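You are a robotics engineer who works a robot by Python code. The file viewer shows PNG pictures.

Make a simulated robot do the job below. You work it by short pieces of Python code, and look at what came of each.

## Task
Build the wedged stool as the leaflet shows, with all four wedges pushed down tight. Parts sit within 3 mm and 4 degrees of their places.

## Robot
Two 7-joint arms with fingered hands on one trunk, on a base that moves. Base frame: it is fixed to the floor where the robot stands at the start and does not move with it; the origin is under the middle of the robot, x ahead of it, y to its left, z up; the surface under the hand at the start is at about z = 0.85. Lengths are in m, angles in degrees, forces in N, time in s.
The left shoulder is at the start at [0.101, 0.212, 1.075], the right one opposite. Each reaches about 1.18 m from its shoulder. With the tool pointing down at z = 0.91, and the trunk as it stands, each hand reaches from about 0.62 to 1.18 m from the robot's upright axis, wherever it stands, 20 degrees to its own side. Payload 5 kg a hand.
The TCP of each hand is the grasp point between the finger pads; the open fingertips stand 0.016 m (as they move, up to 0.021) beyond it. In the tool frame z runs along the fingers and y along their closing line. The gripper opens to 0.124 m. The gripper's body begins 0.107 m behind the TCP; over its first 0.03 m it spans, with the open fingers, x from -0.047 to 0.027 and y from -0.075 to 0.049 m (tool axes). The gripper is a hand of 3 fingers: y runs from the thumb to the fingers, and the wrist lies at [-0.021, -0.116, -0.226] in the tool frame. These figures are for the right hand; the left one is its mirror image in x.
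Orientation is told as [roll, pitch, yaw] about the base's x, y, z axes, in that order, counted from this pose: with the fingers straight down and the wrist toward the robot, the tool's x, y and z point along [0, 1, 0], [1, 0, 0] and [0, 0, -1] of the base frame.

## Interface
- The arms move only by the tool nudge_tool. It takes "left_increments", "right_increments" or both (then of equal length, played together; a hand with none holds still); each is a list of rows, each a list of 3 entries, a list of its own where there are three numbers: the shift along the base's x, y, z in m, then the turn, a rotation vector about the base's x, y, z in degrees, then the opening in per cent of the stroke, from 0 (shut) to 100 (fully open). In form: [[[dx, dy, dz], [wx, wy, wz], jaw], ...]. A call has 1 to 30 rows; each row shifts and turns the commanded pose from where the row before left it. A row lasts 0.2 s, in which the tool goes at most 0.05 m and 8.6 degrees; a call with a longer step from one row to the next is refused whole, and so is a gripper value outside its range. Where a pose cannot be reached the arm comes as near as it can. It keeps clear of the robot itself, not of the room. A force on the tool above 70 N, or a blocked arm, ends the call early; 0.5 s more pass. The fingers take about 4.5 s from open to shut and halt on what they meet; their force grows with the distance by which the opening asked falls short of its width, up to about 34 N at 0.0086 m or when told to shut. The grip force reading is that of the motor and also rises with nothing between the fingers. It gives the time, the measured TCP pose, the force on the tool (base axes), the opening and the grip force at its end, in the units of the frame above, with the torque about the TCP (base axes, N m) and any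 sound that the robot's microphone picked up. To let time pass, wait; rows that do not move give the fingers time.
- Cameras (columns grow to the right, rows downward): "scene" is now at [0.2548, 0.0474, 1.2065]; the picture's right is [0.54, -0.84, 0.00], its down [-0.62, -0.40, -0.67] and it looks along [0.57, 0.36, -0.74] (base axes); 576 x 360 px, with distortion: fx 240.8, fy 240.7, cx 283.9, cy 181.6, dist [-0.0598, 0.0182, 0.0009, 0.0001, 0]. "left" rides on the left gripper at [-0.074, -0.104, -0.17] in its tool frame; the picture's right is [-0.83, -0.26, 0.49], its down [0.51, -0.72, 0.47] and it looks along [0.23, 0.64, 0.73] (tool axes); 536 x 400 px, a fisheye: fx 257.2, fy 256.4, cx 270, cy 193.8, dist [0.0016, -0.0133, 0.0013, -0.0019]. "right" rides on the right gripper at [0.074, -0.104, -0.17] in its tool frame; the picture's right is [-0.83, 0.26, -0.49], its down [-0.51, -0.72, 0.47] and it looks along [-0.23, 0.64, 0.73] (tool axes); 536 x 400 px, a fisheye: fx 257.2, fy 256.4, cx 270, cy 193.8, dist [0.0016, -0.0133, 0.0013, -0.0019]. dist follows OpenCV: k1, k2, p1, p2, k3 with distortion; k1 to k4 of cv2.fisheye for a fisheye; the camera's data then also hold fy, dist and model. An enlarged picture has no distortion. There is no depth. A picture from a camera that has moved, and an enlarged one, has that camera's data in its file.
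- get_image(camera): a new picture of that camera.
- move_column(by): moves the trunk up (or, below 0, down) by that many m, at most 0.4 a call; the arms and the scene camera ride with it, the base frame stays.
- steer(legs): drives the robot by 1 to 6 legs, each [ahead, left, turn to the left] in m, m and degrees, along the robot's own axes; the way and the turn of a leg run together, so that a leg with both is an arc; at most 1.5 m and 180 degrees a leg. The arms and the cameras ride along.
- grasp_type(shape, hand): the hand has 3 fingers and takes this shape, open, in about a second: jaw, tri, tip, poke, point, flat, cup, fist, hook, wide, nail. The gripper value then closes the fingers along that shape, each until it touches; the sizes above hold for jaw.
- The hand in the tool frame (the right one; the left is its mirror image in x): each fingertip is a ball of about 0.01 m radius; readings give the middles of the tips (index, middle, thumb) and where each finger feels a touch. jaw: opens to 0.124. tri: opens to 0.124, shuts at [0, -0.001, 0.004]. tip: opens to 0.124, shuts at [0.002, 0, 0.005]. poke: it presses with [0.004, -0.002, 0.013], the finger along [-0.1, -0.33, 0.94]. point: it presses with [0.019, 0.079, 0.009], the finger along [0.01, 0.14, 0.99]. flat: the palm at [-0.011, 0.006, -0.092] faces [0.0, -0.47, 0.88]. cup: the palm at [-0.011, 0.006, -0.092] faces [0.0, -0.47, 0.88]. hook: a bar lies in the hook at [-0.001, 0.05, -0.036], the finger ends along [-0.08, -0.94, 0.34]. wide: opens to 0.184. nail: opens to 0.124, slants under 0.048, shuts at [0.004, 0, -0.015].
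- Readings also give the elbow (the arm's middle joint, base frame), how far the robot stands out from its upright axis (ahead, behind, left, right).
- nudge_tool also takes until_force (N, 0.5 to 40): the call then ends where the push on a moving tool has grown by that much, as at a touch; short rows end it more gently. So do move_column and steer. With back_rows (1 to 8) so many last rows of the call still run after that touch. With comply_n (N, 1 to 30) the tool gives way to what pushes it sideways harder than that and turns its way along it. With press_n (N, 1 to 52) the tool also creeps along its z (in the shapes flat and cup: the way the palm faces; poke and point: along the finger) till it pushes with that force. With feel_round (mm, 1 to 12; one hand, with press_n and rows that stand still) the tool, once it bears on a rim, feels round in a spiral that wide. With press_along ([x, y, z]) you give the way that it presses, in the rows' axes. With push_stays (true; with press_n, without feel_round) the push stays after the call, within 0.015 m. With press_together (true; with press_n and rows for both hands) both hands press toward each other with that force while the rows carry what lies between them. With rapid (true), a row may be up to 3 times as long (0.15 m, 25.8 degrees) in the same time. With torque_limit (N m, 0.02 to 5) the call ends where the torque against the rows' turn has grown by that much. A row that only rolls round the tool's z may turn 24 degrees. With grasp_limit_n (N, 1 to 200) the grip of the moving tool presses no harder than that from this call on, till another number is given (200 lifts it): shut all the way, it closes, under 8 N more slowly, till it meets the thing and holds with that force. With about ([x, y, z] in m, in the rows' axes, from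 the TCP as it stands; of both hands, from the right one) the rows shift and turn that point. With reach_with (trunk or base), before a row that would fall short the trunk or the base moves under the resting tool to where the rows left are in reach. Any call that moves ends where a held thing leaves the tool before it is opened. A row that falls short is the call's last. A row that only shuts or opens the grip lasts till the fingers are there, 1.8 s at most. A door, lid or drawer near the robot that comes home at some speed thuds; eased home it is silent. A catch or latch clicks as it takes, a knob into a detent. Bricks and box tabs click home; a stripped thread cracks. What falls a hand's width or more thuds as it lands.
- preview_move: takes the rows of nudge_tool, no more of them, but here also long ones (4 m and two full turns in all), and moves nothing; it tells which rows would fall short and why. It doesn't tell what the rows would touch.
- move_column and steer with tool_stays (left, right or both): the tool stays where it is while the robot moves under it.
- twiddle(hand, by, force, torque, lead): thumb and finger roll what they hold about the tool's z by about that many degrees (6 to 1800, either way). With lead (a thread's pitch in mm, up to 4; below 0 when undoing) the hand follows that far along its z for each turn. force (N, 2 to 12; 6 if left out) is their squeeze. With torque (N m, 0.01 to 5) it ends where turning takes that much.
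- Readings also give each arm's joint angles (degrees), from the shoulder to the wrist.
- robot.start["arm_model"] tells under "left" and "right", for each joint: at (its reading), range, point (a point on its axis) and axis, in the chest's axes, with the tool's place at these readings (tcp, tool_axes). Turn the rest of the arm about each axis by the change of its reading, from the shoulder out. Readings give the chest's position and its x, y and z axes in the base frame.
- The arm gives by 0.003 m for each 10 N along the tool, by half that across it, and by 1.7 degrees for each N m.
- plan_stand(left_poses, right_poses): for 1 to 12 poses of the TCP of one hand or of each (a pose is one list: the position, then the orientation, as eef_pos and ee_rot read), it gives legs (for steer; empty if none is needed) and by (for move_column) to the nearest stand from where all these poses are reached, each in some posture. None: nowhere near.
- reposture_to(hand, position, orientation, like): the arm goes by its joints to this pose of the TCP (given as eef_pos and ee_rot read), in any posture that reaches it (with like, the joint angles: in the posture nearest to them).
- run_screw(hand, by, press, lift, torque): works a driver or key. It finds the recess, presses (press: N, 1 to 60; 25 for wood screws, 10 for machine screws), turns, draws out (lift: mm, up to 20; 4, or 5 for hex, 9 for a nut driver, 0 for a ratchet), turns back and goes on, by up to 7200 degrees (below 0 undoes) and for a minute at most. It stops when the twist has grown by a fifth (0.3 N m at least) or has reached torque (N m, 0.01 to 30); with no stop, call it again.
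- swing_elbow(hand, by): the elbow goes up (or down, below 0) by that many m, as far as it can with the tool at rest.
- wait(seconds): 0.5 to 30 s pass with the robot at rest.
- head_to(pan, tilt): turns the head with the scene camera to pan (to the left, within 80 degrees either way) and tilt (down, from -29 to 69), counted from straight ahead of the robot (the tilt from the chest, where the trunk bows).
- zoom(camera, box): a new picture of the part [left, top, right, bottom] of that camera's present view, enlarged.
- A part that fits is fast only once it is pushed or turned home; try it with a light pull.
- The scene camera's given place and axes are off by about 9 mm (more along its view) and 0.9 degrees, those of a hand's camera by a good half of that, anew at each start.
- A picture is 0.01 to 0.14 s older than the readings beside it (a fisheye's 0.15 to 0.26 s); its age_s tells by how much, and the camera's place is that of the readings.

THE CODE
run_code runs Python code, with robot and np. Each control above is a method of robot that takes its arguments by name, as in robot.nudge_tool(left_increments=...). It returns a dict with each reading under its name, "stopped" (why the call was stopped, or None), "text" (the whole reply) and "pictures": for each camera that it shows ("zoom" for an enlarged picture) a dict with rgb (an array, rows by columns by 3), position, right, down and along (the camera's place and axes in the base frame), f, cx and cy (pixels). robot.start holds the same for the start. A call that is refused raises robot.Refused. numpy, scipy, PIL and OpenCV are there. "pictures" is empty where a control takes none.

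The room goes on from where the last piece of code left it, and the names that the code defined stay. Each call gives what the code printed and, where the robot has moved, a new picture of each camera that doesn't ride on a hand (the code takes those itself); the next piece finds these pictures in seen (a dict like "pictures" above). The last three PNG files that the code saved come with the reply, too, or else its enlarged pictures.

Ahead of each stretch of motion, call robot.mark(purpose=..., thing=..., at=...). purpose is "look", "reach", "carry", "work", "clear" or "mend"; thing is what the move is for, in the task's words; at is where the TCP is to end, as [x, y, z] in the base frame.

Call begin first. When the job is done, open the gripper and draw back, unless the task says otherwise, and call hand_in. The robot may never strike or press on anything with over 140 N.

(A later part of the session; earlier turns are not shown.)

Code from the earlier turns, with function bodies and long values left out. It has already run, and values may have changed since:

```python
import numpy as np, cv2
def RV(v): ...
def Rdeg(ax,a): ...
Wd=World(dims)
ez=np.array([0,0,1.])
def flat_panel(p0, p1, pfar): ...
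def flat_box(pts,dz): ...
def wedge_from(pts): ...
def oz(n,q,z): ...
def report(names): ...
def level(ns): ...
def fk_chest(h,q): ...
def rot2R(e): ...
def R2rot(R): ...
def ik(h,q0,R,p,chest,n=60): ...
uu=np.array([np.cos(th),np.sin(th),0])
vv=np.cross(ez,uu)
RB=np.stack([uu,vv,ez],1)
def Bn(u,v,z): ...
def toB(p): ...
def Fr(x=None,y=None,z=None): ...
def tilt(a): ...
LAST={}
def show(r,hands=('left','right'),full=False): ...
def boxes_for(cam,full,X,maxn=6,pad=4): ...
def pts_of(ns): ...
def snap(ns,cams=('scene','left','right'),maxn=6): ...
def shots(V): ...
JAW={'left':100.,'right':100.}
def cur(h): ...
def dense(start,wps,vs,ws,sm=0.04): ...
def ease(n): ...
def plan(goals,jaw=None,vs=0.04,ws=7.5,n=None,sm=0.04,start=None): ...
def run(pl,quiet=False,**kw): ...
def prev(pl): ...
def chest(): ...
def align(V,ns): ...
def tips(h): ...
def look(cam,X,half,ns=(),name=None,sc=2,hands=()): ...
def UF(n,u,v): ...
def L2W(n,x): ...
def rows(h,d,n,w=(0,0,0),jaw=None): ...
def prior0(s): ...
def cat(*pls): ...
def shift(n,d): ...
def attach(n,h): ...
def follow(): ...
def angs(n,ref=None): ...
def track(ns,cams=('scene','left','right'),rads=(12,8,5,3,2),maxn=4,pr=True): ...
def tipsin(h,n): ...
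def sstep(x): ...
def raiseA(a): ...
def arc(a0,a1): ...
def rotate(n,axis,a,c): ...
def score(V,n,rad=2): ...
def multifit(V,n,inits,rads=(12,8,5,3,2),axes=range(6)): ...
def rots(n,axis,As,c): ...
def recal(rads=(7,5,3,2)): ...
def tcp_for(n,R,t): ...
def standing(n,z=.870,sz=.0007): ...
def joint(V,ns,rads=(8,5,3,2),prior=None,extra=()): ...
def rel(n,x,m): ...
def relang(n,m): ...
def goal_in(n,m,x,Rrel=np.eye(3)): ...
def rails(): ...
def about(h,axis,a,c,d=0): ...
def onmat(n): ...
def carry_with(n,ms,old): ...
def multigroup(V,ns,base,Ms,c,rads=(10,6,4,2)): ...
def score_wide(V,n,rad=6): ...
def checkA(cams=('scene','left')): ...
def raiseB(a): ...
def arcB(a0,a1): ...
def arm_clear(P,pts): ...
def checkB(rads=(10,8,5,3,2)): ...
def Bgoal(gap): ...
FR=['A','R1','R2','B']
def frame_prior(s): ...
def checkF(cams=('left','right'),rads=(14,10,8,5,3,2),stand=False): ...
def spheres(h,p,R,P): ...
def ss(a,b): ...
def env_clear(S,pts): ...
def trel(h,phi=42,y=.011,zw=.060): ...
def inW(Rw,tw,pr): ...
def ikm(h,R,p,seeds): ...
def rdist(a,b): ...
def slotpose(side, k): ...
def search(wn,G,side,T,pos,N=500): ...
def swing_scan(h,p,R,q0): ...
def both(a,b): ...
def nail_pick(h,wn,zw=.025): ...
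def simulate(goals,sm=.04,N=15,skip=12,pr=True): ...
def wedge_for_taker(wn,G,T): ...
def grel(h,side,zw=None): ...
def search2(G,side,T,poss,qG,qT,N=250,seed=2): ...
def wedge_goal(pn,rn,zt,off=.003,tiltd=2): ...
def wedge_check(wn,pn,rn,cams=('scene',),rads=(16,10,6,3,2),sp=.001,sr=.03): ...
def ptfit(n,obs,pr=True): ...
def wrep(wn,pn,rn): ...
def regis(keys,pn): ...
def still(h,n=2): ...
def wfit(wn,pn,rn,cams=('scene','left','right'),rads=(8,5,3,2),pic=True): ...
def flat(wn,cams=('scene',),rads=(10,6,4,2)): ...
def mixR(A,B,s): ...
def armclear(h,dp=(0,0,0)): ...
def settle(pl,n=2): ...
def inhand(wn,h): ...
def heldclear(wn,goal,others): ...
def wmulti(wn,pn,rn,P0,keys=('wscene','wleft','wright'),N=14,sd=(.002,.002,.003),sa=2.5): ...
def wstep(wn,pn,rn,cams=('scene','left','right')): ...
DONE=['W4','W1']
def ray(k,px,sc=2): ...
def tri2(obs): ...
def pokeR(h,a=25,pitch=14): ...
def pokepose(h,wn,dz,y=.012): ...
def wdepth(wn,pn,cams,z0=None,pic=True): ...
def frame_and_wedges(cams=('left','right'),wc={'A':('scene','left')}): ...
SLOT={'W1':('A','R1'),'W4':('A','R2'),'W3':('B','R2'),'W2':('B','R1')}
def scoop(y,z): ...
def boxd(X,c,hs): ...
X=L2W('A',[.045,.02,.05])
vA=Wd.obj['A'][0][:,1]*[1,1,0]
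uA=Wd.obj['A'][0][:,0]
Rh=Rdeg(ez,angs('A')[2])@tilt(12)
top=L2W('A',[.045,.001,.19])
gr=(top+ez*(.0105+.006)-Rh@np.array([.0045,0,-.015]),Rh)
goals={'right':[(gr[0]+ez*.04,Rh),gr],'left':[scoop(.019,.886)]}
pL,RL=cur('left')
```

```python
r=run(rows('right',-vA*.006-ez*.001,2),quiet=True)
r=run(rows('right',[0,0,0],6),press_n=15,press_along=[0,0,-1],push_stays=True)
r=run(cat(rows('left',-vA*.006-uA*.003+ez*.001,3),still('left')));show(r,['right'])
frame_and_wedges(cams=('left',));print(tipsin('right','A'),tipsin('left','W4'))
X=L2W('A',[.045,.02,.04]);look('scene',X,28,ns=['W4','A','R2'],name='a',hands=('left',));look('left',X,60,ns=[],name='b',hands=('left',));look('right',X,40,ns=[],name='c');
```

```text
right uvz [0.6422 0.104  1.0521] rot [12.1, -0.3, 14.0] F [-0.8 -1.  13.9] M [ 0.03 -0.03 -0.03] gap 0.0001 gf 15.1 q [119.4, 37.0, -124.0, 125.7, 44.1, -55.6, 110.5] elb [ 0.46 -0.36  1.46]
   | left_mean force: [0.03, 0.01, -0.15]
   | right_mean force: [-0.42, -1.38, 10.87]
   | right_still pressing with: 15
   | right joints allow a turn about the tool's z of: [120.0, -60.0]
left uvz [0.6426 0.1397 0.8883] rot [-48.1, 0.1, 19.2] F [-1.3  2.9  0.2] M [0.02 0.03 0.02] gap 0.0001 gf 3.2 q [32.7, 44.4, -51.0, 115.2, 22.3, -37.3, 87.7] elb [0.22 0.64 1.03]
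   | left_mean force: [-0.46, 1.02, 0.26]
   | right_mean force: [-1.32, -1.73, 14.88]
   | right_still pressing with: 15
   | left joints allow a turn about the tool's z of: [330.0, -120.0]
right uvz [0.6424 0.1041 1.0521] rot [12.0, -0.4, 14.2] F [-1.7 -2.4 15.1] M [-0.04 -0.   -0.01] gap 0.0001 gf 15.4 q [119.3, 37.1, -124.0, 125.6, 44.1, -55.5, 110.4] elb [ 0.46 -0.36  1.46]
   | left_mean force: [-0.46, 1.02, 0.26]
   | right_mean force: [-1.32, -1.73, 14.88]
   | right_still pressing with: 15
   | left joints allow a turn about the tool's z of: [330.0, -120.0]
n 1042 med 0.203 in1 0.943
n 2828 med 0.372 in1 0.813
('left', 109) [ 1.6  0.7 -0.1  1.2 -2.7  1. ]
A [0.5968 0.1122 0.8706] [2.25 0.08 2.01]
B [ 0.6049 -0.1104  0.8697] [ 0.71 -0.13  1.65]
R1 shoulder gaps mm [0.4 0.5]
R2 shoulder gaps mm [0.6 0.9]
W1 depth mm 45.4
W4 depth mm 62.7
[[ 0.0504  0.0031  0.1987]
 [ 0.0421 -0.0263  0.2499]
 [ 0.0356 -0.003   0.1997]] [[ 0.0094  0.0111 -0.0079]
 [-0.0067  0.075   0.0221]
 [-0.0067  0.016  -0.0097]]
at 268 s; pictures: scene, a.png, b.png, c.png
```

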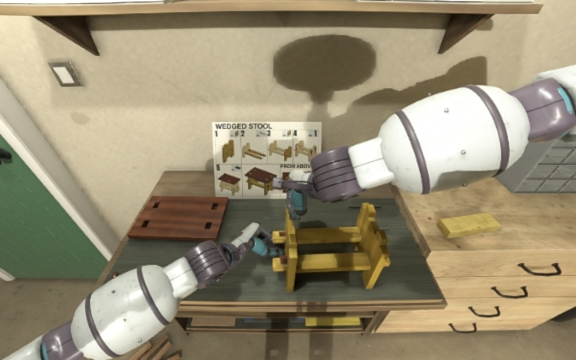

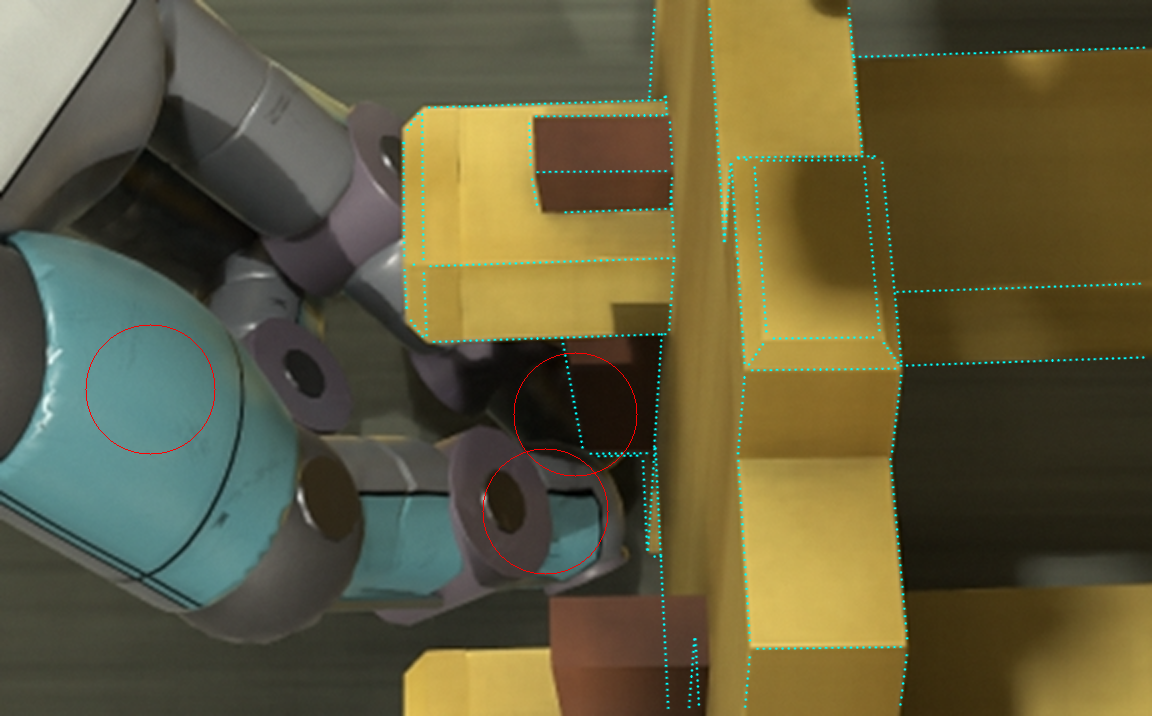

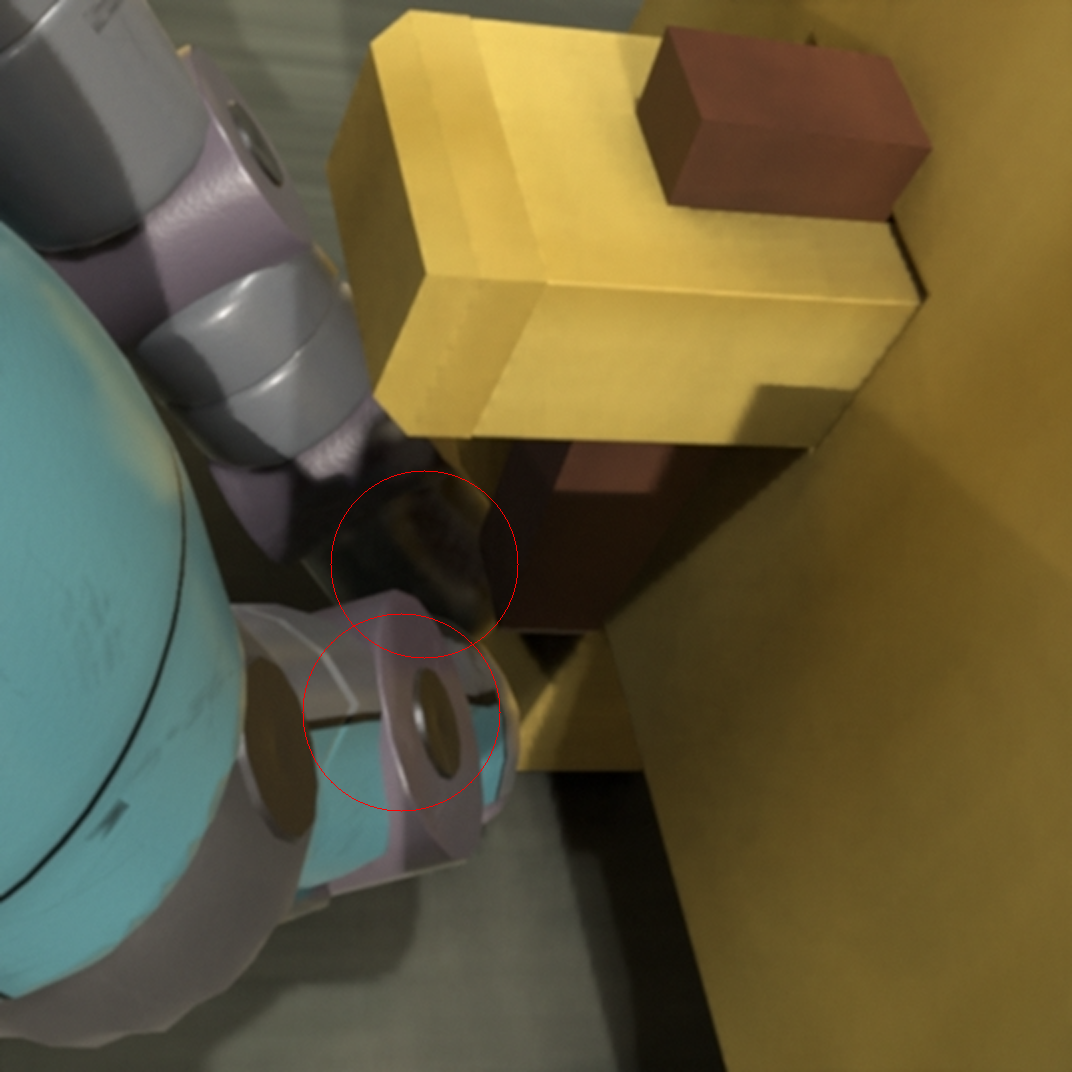

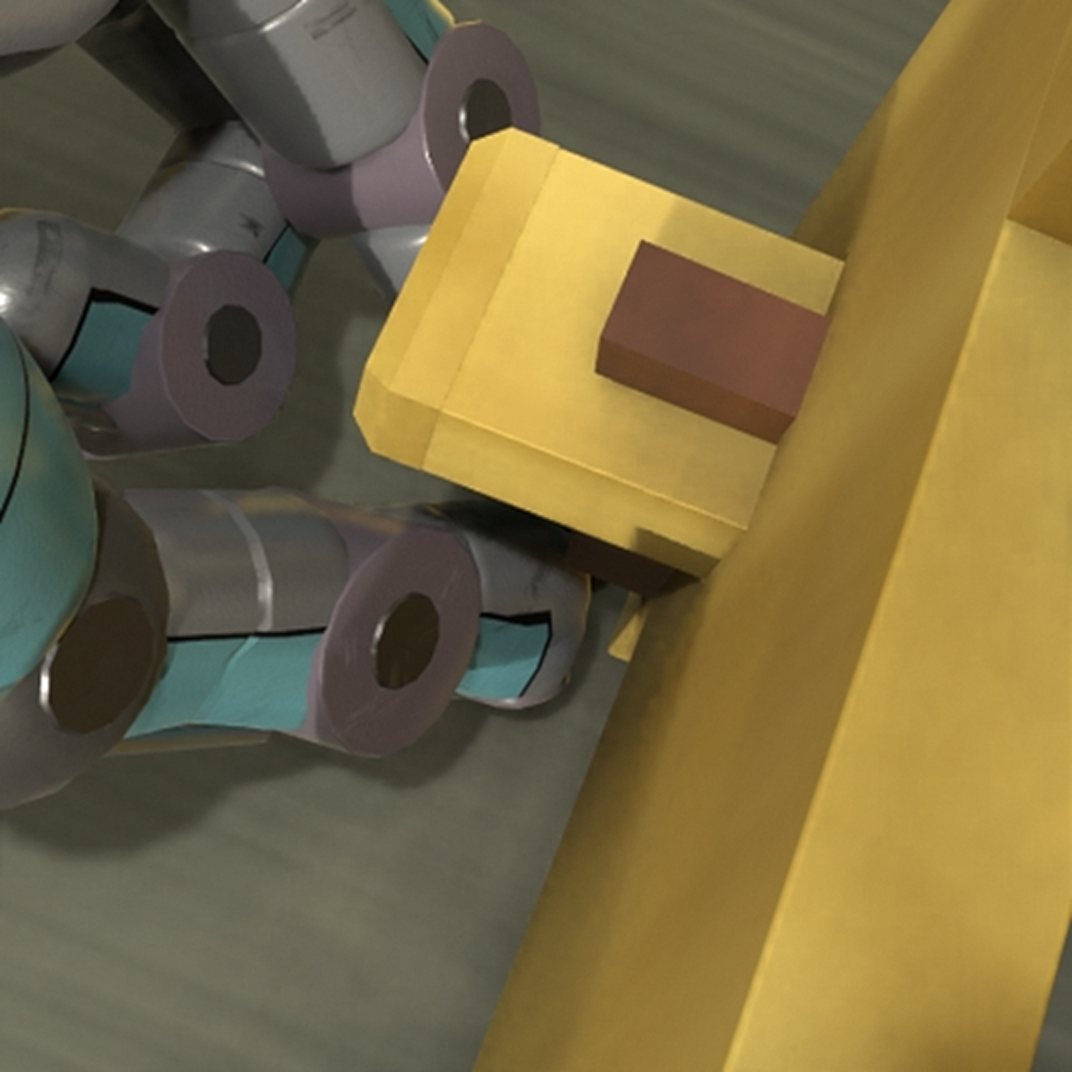

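```python
r=run(cat(rows('left',-uA*.003-ez*.001,2),rows('left',ez*.018-vA*.0006,9),still('left')));show(r,['right'])
look('scene',X,28,ns=['W4','A','R2'],name='a',hands=('left',));look('left',L2W('A',[.045,.02,.07]),70,ns=[],name='b',hands=('left',));
```

```text
left uvz [0.6418 0.1382 0.9047] rot [-48.0, 0.1, 19.3] F [ 4.   2.9 -0.2] M [0.06 0.02 0.04] gap 0.0001 gf 14.7 q [33.2, 44.7, -50.3, 117.0, 22.9, -39.2, 87.9] elb [0.23 0.65 1.04]
   | left_mean force: [4.6, 3.24, -1.43]
   | left_touch: [[-0.0058, 0.0042, 0.009], -, [-0.0029, -0.0027, 0.0057]]
   | right_mean force: [-1.58, -4.06, 16.22]
   | right_still pressing with: 15
   | left joints allow a turn about the tool's z of: [340.0, -120.0]
right uvz [0.6433 0.1027 1.0521] rot [12.0, -0.4, 14.1] F [-0.9 -4.3 16.2] M [-0.03  0.03  0.04] gap 0.0001 gf 15.6 q [119.4, 37.1, -124.0, 125.7, 44.2, -55.5, 110.3] elb [ 0.46 -0.36  1.46]
   | left_mean force: [4.6, 3.24, -1.43]
   | left_touch: [[-0.0058, 0.0042, 0.009], -, [-0.0029, -0.0027, 0.0057]]
   | right_mean force: [-1.58, -4.06, 16.22]
   | right_still pressing with: 15
   | left joints allow a turn about the tool's z of: [340.0, -120.0]
at 271 s; pictures: scene, a.png, b.png
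```

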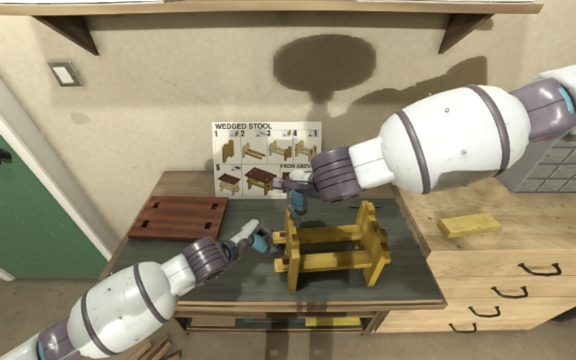

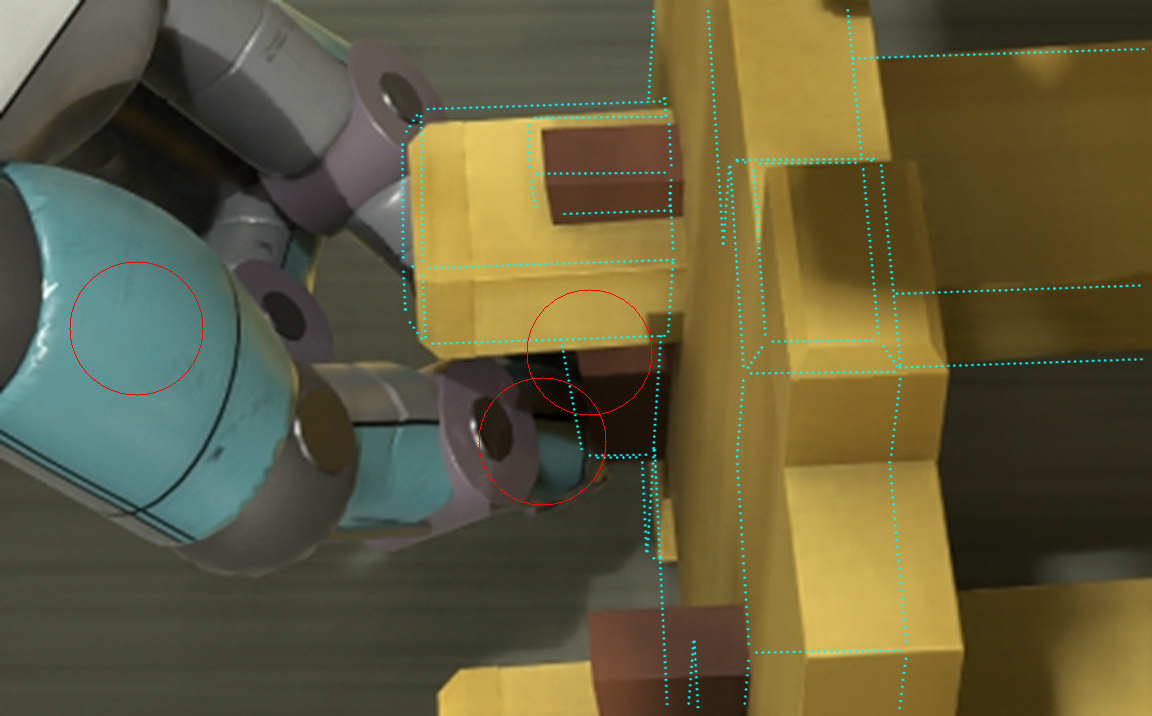

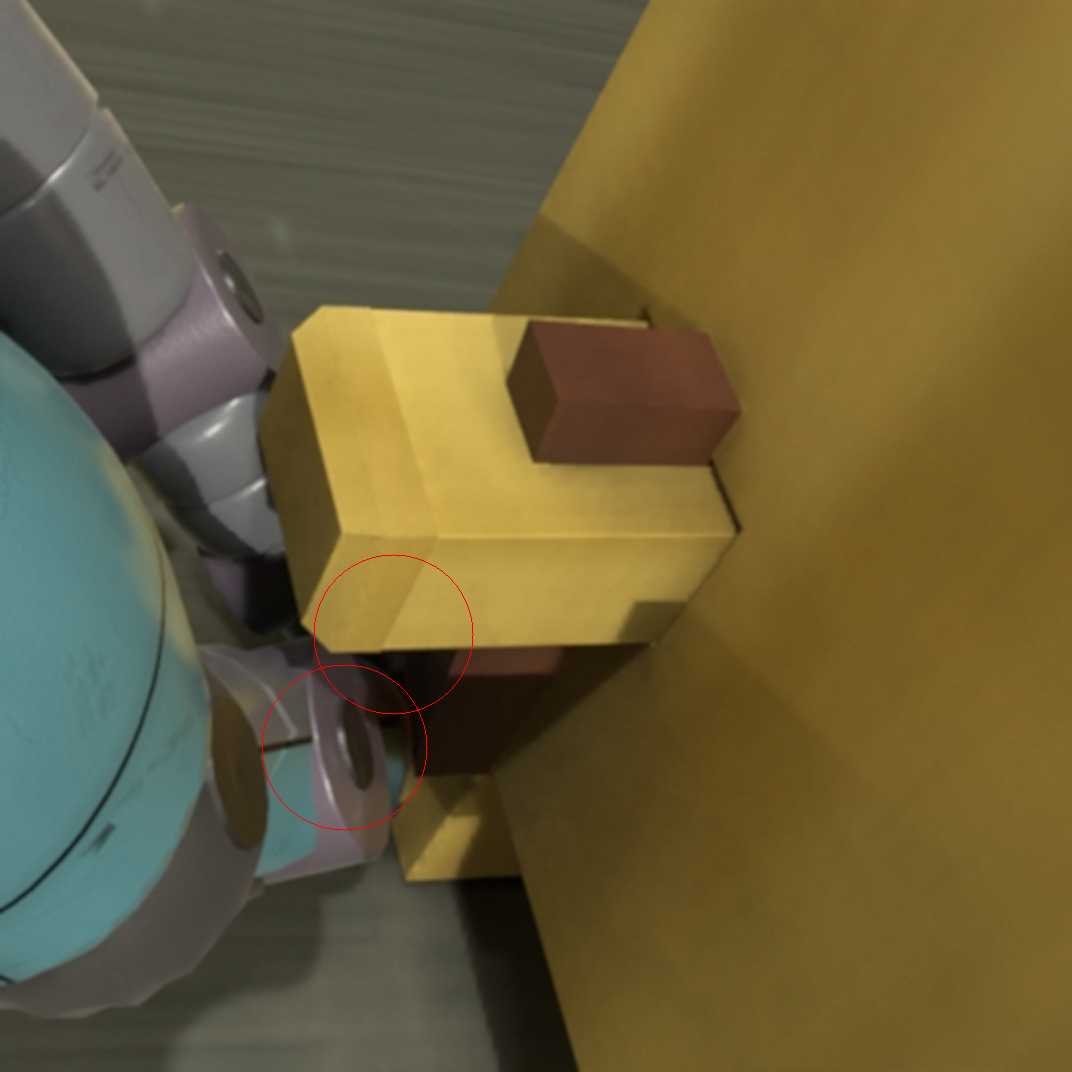

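```python
pL,RL=cur('left');r=run(plan({'left':[(pL+vA*.02,None),(pL+vA*.085+ez*.03,RL)]},vs=.03,sm=.01),quiet=True)
r=robot.grasp_type(shape='nail',hand='left');JAW['left']=100;LAST.update(r)
r=run(rows('left',[0,0,0],3,jaw=18));show(r,['right']);print(r['left_fingertips'])
for n in FR+DONE: rotate
frame_and_wedges(cams=('left','right'))
X=cur('left')[0]+ez*.03;look('scene',X,50,ns=FR+DONE,name='a',hands=('left',));look('right',X,80,ns=FR+DONE,name='c',hands=('left',));look('scene',L2W('B',[0,0,.1]),50,ns=FR,name='b');
```

```text
left uvz [0.6371 0.2225 0.9345] rot [-48.0, 0.1, 19.1] F [-0.1  0.3  0.5] M [ 0.02 -0.   -0.01] gap 0.0213 gf 0.0 q [34.2, 56.4, -49.3, 119.8, 31.9, -32.9, 86.6] elb [0.2  0.71 1.1 ]
   | left_mean force: [-0.05, -0.06, 0.03]
   | right_mean force: [0.11, -0.39, 15.4]
   | right_still pressing with: 15
   | left joints allow a turn about the tool's z of: [340.0, -120.0]
right uvz [0.6426 0.1042 1.0533] rot [12.0, -0.4, 14.1] F [-0.1 -0.7 15.5] M [-0.05  0.06  0.03] gap 0.0001 gf 14.7 q [119.4, 37.0, -123.9, 125.6, 44.3, -55.6, 110.3] elb [ 0.46 -0.36  1.46]
   | left_mean force: [-0.05, -0.06, 0.03]
   | right_mean force: [0.11, -0.39, 15.4]
   | right_still pressing with: 15
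   | left joints allow a turn about the tool's z of: [340.0, -120.0]
[[-0.0052, 0.0207, -0.0143], [0.013, -0.0048, -0.0565], [-0.0026, -0.0225, -0.0155]]
n 459 med 0.909 in1 0.545
n 1553 med 0.858 in1 0.554
('left', 112) [-0.5 -0.6  0.   1.9 -0.7 -1.6]
('right', 112) [ 0.1  0.1 -0.2 -0.4 -0.2  1.8]
A [0.5911 0.108  0.8814] [ 0.07 -0.36  3.27]
B [ 0.6277 -0.1227  0.8597] [-1.35 -2.97  5.82]
R1 shoulder gaps mm [-2.8 17.9]
R2 shoulder gaps mm [2.4 8.4]
W1 depth mm 46.0
W4 depth mm 62.0
at 276 s; pictures: scene, a.png, c.png, b.png
```

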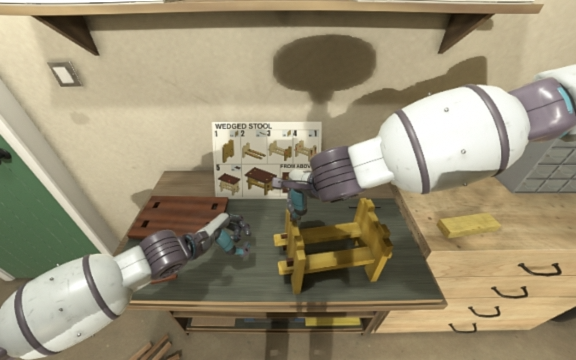

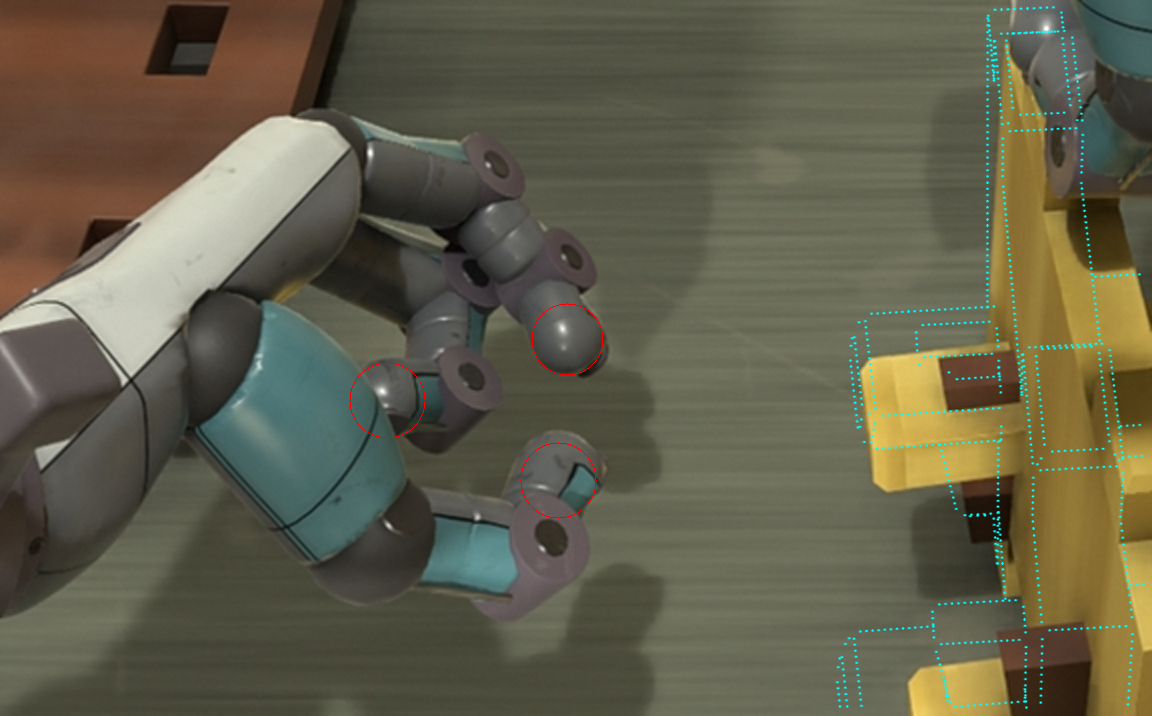

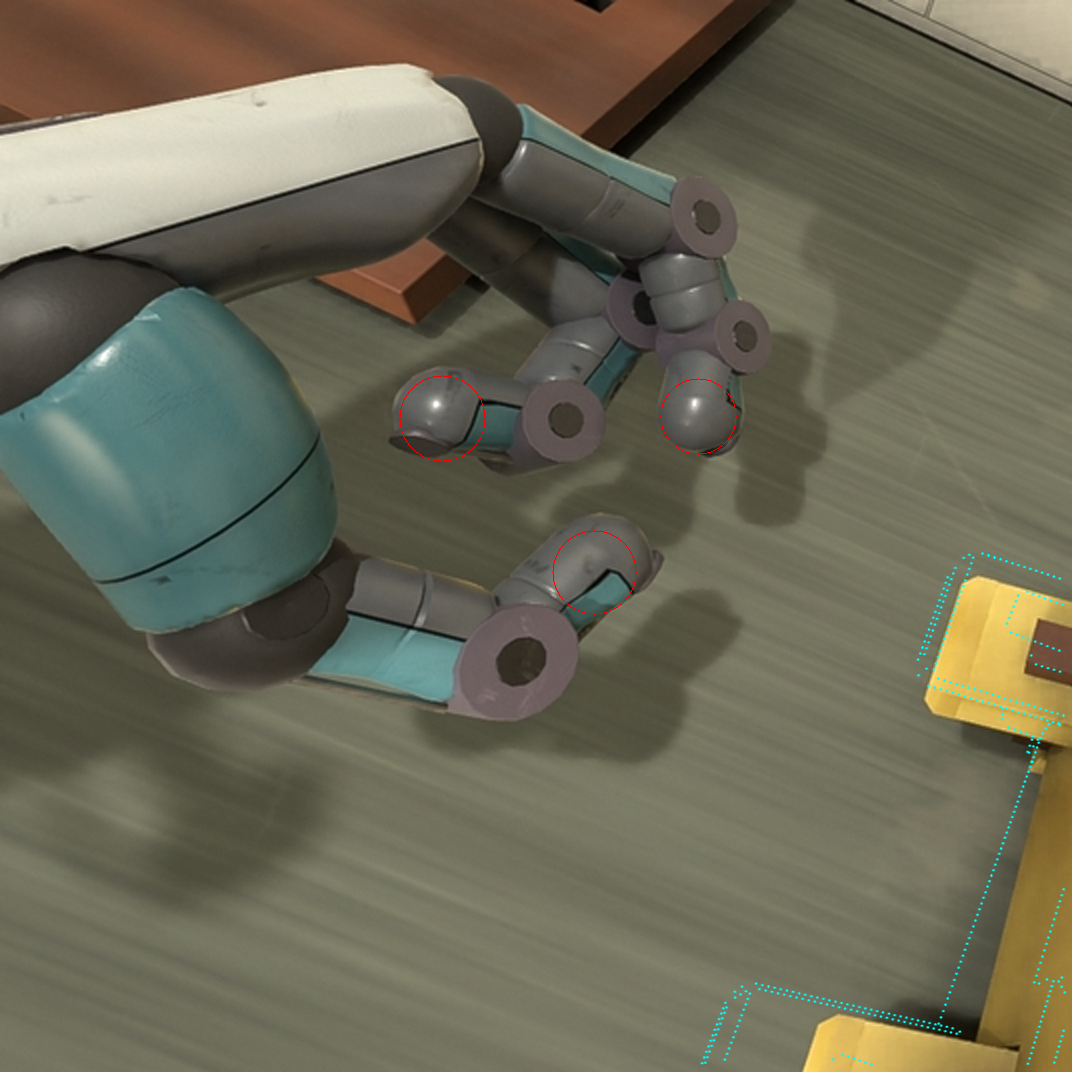

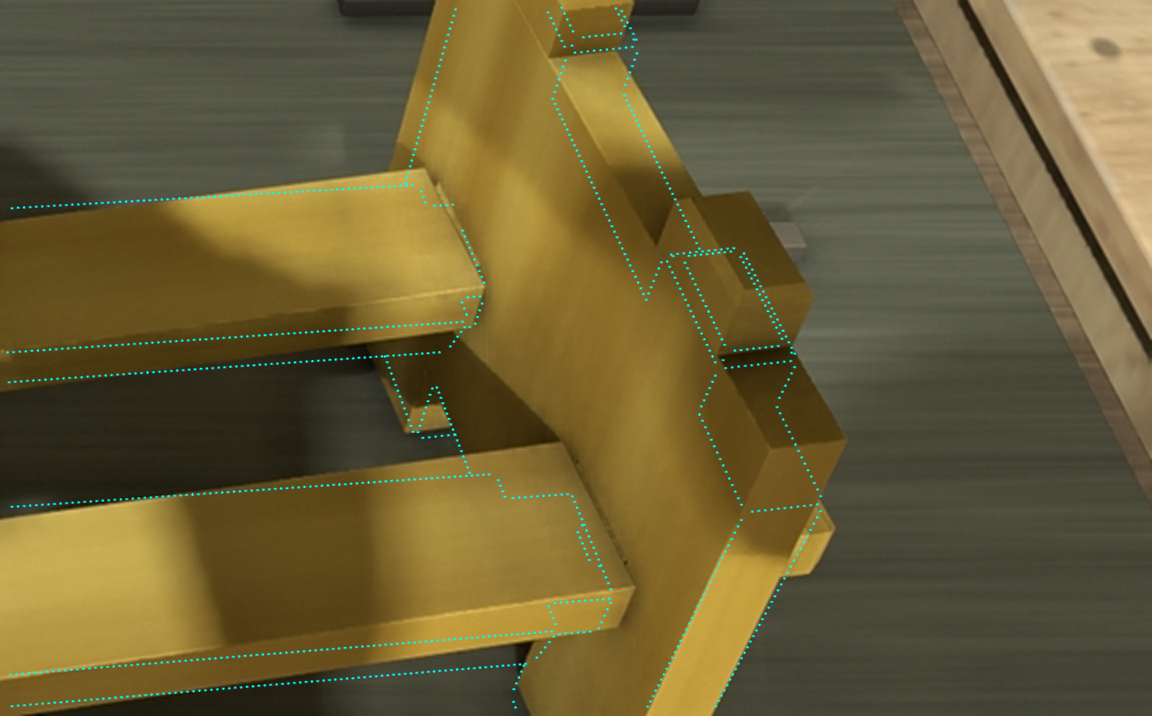

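```python
def setframe(c,yaw,ta=0,tb=0):
    R=RB@Rdeg(ez,yaw);c=np.array([c[0],c[1],.87])
    for n,s,tl in (('A',1,ta),('B',-1,tb)):
        Rp=R@Rdeg([1,0,0],tl)@(np.eye(3) if s==1 else Rdeg(ez,180));Wd.obj[n]=(Rp,c+R@[0,s*.11,.079]-Rp@[0,0,.079])
    for n,s in (('R1',-1),('R2',1)): Wd.obj[n]=(R,c+R@[s*.045,0,.0788])
    for w in DONE: pn,k=SLOT[w];Wd.obj[w]=(Wd.obj[pn][0],L2W(pn,[rel(k,[0,0,0],pn)[0],.009,.0878-DEP[w]]))
DEP={'W1':.046,'W4':.062}
o,d=ray('b',(770,449));Pb=o+d*(1.04-o[2])/d[2];Pa=Bn(.6426,.1065,1.06)
loc=np.array([-.085,-.101-.003])-np.array([.045,.11-.004]);w=toB(Pb-Pa)[:2];yaw=np.degrees(np.arctan2(w[1],w[0])-np.arctan2(loc[1],loc[0]));print(yaw,np.linalg.norm(w),np.linalg.norm(loc))
setframe(Pb-RB@Rdeg(ez,yaw)@[-.085,-.104,0],yaw,2,2)
frame_and_wedges(cams=('left','right'))
look('scene',L2W('R1',[.03,0,.02]),85,ns=FR+DONE,name='a');
```

```text
7.373623809538365 0.25110286678573845 0.24698178070456941
n 1008 med 0.152 in1 0.961
n 4028 med 0.22 in1 0.908
('left', 115) [ 0.2  0.6  0.3  3.4 -0.   1.7]
('right', 115) [-0.9 -0.1  0.  -1.2 -1.2 -0.3]
A [0.5917 0.1023 0.8699] [2.33 0.1  8.74]
B [ 0.6252 -0.1193  0.8694] [-0.06 -0.08  8.34]
R1 shoulder gaps mm [0.5 0.6]
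R2 shoulder gaps mm [0.6 1.1]
W1 depth mm 45.5
W4 depth mm 62.7
at 276 s; pictures: dscene.png, dleft.png, a.png
```

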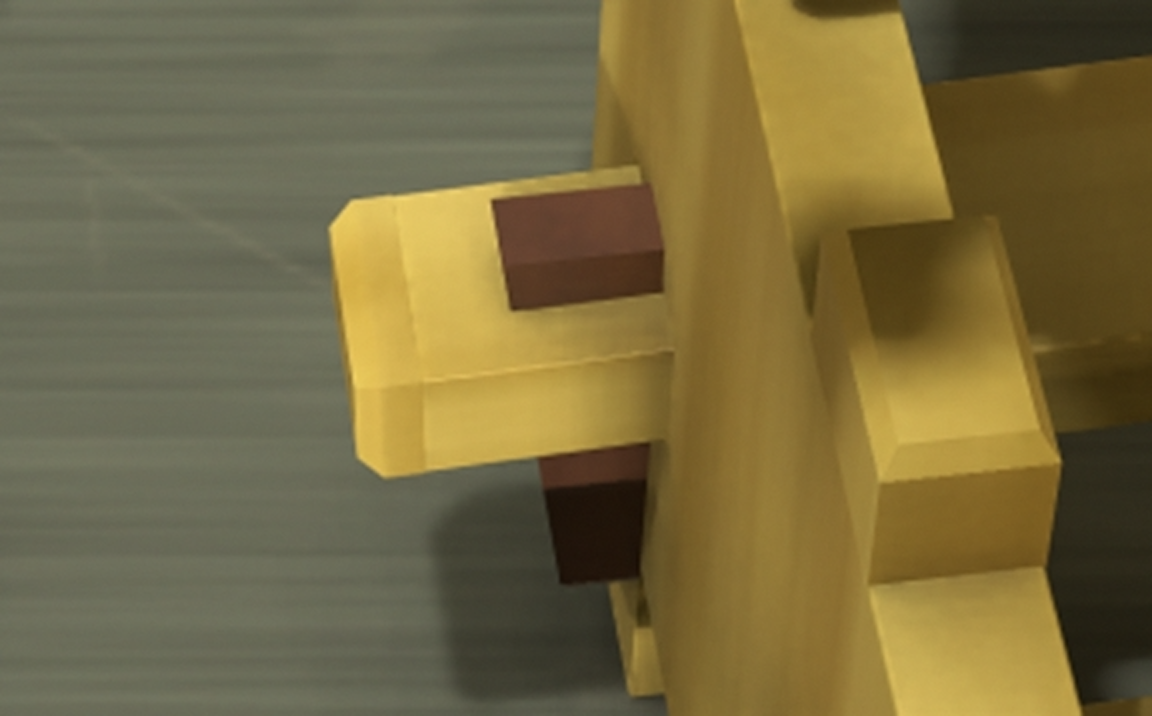

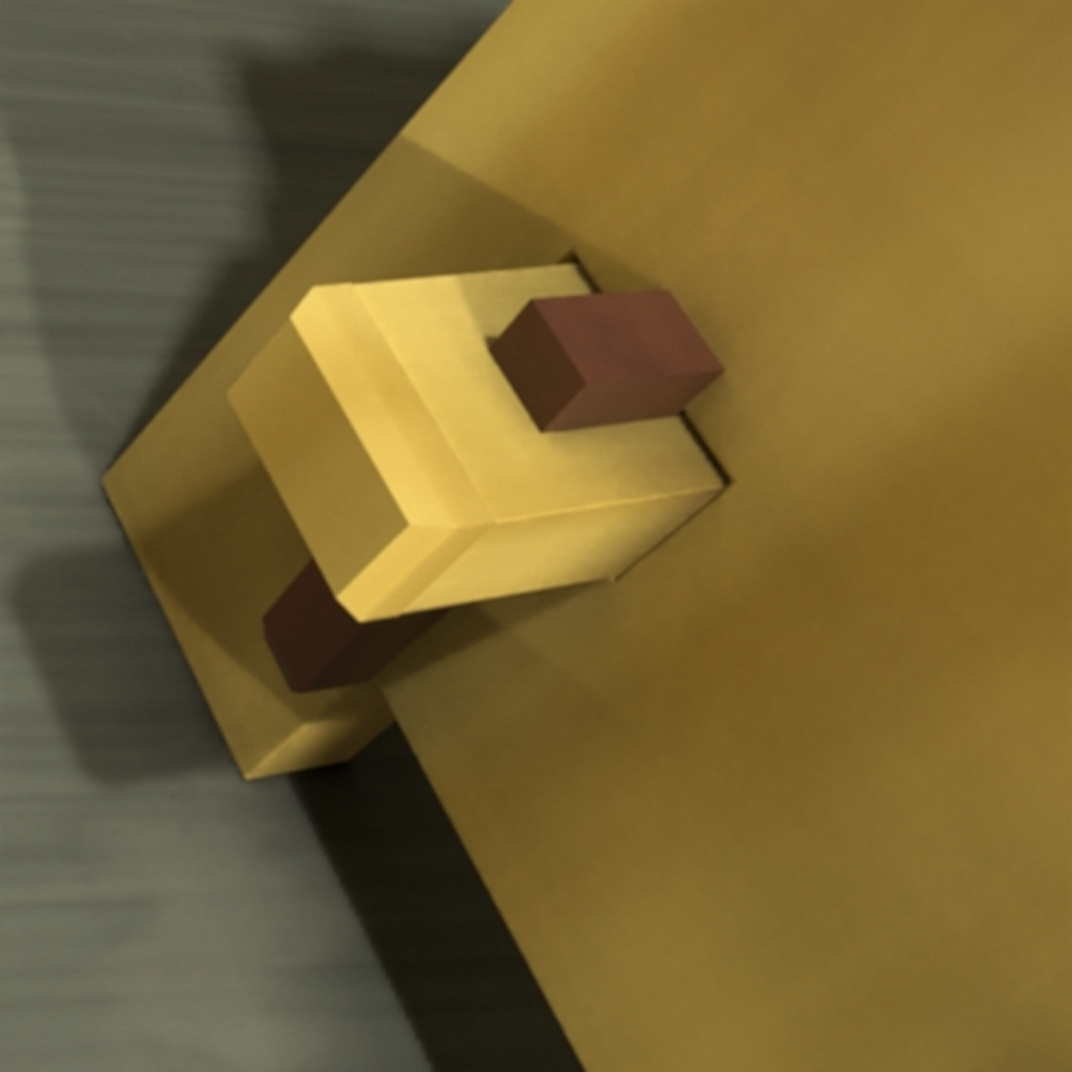

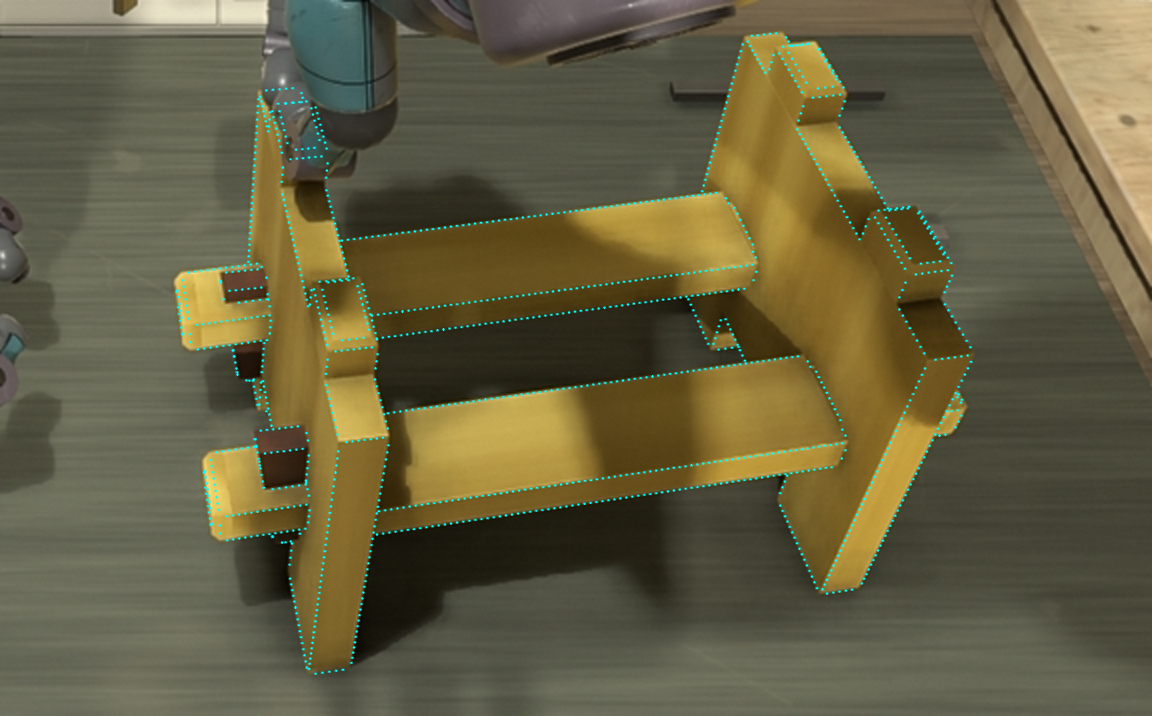

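```python
vA=Wd.obj['A'][0][:,1]*[1,1,0];uA=Wd.obj['A'][0][:,0];Rs=Rdeg(ez,angs('A')[2]+3)@tilt(-42)
def npose(y,z,x=.045):
    return L2W('A',[x,.009+y,z-.87])-Rs@np.array([-.004,-.001,-.015]),Rs
simulate({'left':[npose(.05,.913),npose(.013,.913)]})
r=run(settle(plan({'left':[npose(.06,.913),npose(.019,.913)]},vs=.02,sm=.01)));show(r,['right'])
frame_and_wedges(cams=('left','right'),wc={});print(tipsin('left','W4'))
X=L2W('A',[.045,.02,.05]);look('scene',X,28,ns=['W4','A','R2'],name='a',hands=('left',));look('left',X,60,ns=[],name='b',hands=('left',));look('right',X,40,ns=[],name='c');
```

```text
L err 0.000 fingers -0.004 arm 0.022 table 0.074 leaflet 0.220 | R err 0.000 fingers -0.002 arm 0.071 table 0.257 leaflet 0.288 | hands 0.074 {'left': [33, 40, -51, 120, 14, -52, 92], 'right': [119, 37, -124, 126, 44, -56, 111]}
left uvz [0.6366 0.1289 0.9008] rot [-42.4, -0.1, 24.4] F [ 0.4 -0.3  0.4] M [-0.    0.03 -0.01] gap 0.0213 gf 0.0 q [32.4, 41.1, -50.1, 120.0, 14.1, -51.1, 92.1] elb [0.23 0.63 1.01]
   | left_mean force: [0.45, -0.03, -0.28]
   | right_mean force: [0.16, -0.46, 14.39]
   | right_still pressing with: 15
   | left joints allow a turn about the tool's z of: [330.0, -110.0]
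right uvz [0.6425 0.1042 1.0534] rot [11.9, -0.4, 14.1] F [-0.2 -0.7 15.9] M [-0.01  0.03  0.05] gap 0.0001 gf 15.5 q [119.5, 37.0, -123.9, 125.7, 44.3, -55.6, 110.3] elb [ 0.46 -0.36  1.47]
   | left_mean force: [0.45, -0.03, -0.28]
   | right_mean force: [0.16, -0.46, 14.39]
   | right_still pressing with: 15
   | left joints allow a turn about the tool's z of: [330.0, -110.0]
n 1038 med 0.153 in1 0.954
n 4597 med 0.269 in1 0.889
('left', 118) [ 0.5 -0.2 -0.9  3.1  0.2  2.8]
('right', 118) [ 0.2  0.1  1.2 -0.1  1.  -0. ]
A [0.5919 0.1024 0.8696] [2.3  0.07 8.71]
B [ 0.6254 -0.1193  0.8692] [-0.05 -0.05  8.35]
R1 shoulder gaps mm [0.3 0.9]
R2 shoulder gaps mm [-2.5  4.3]
[[ 0.024   0.0193  0.019 ]
 [-0.0039  0.0604  0.0363]
 [-0.0193  0.0195  0.0181]]
at 279 s; pictures: scene, a.png, b.png, c.png
```

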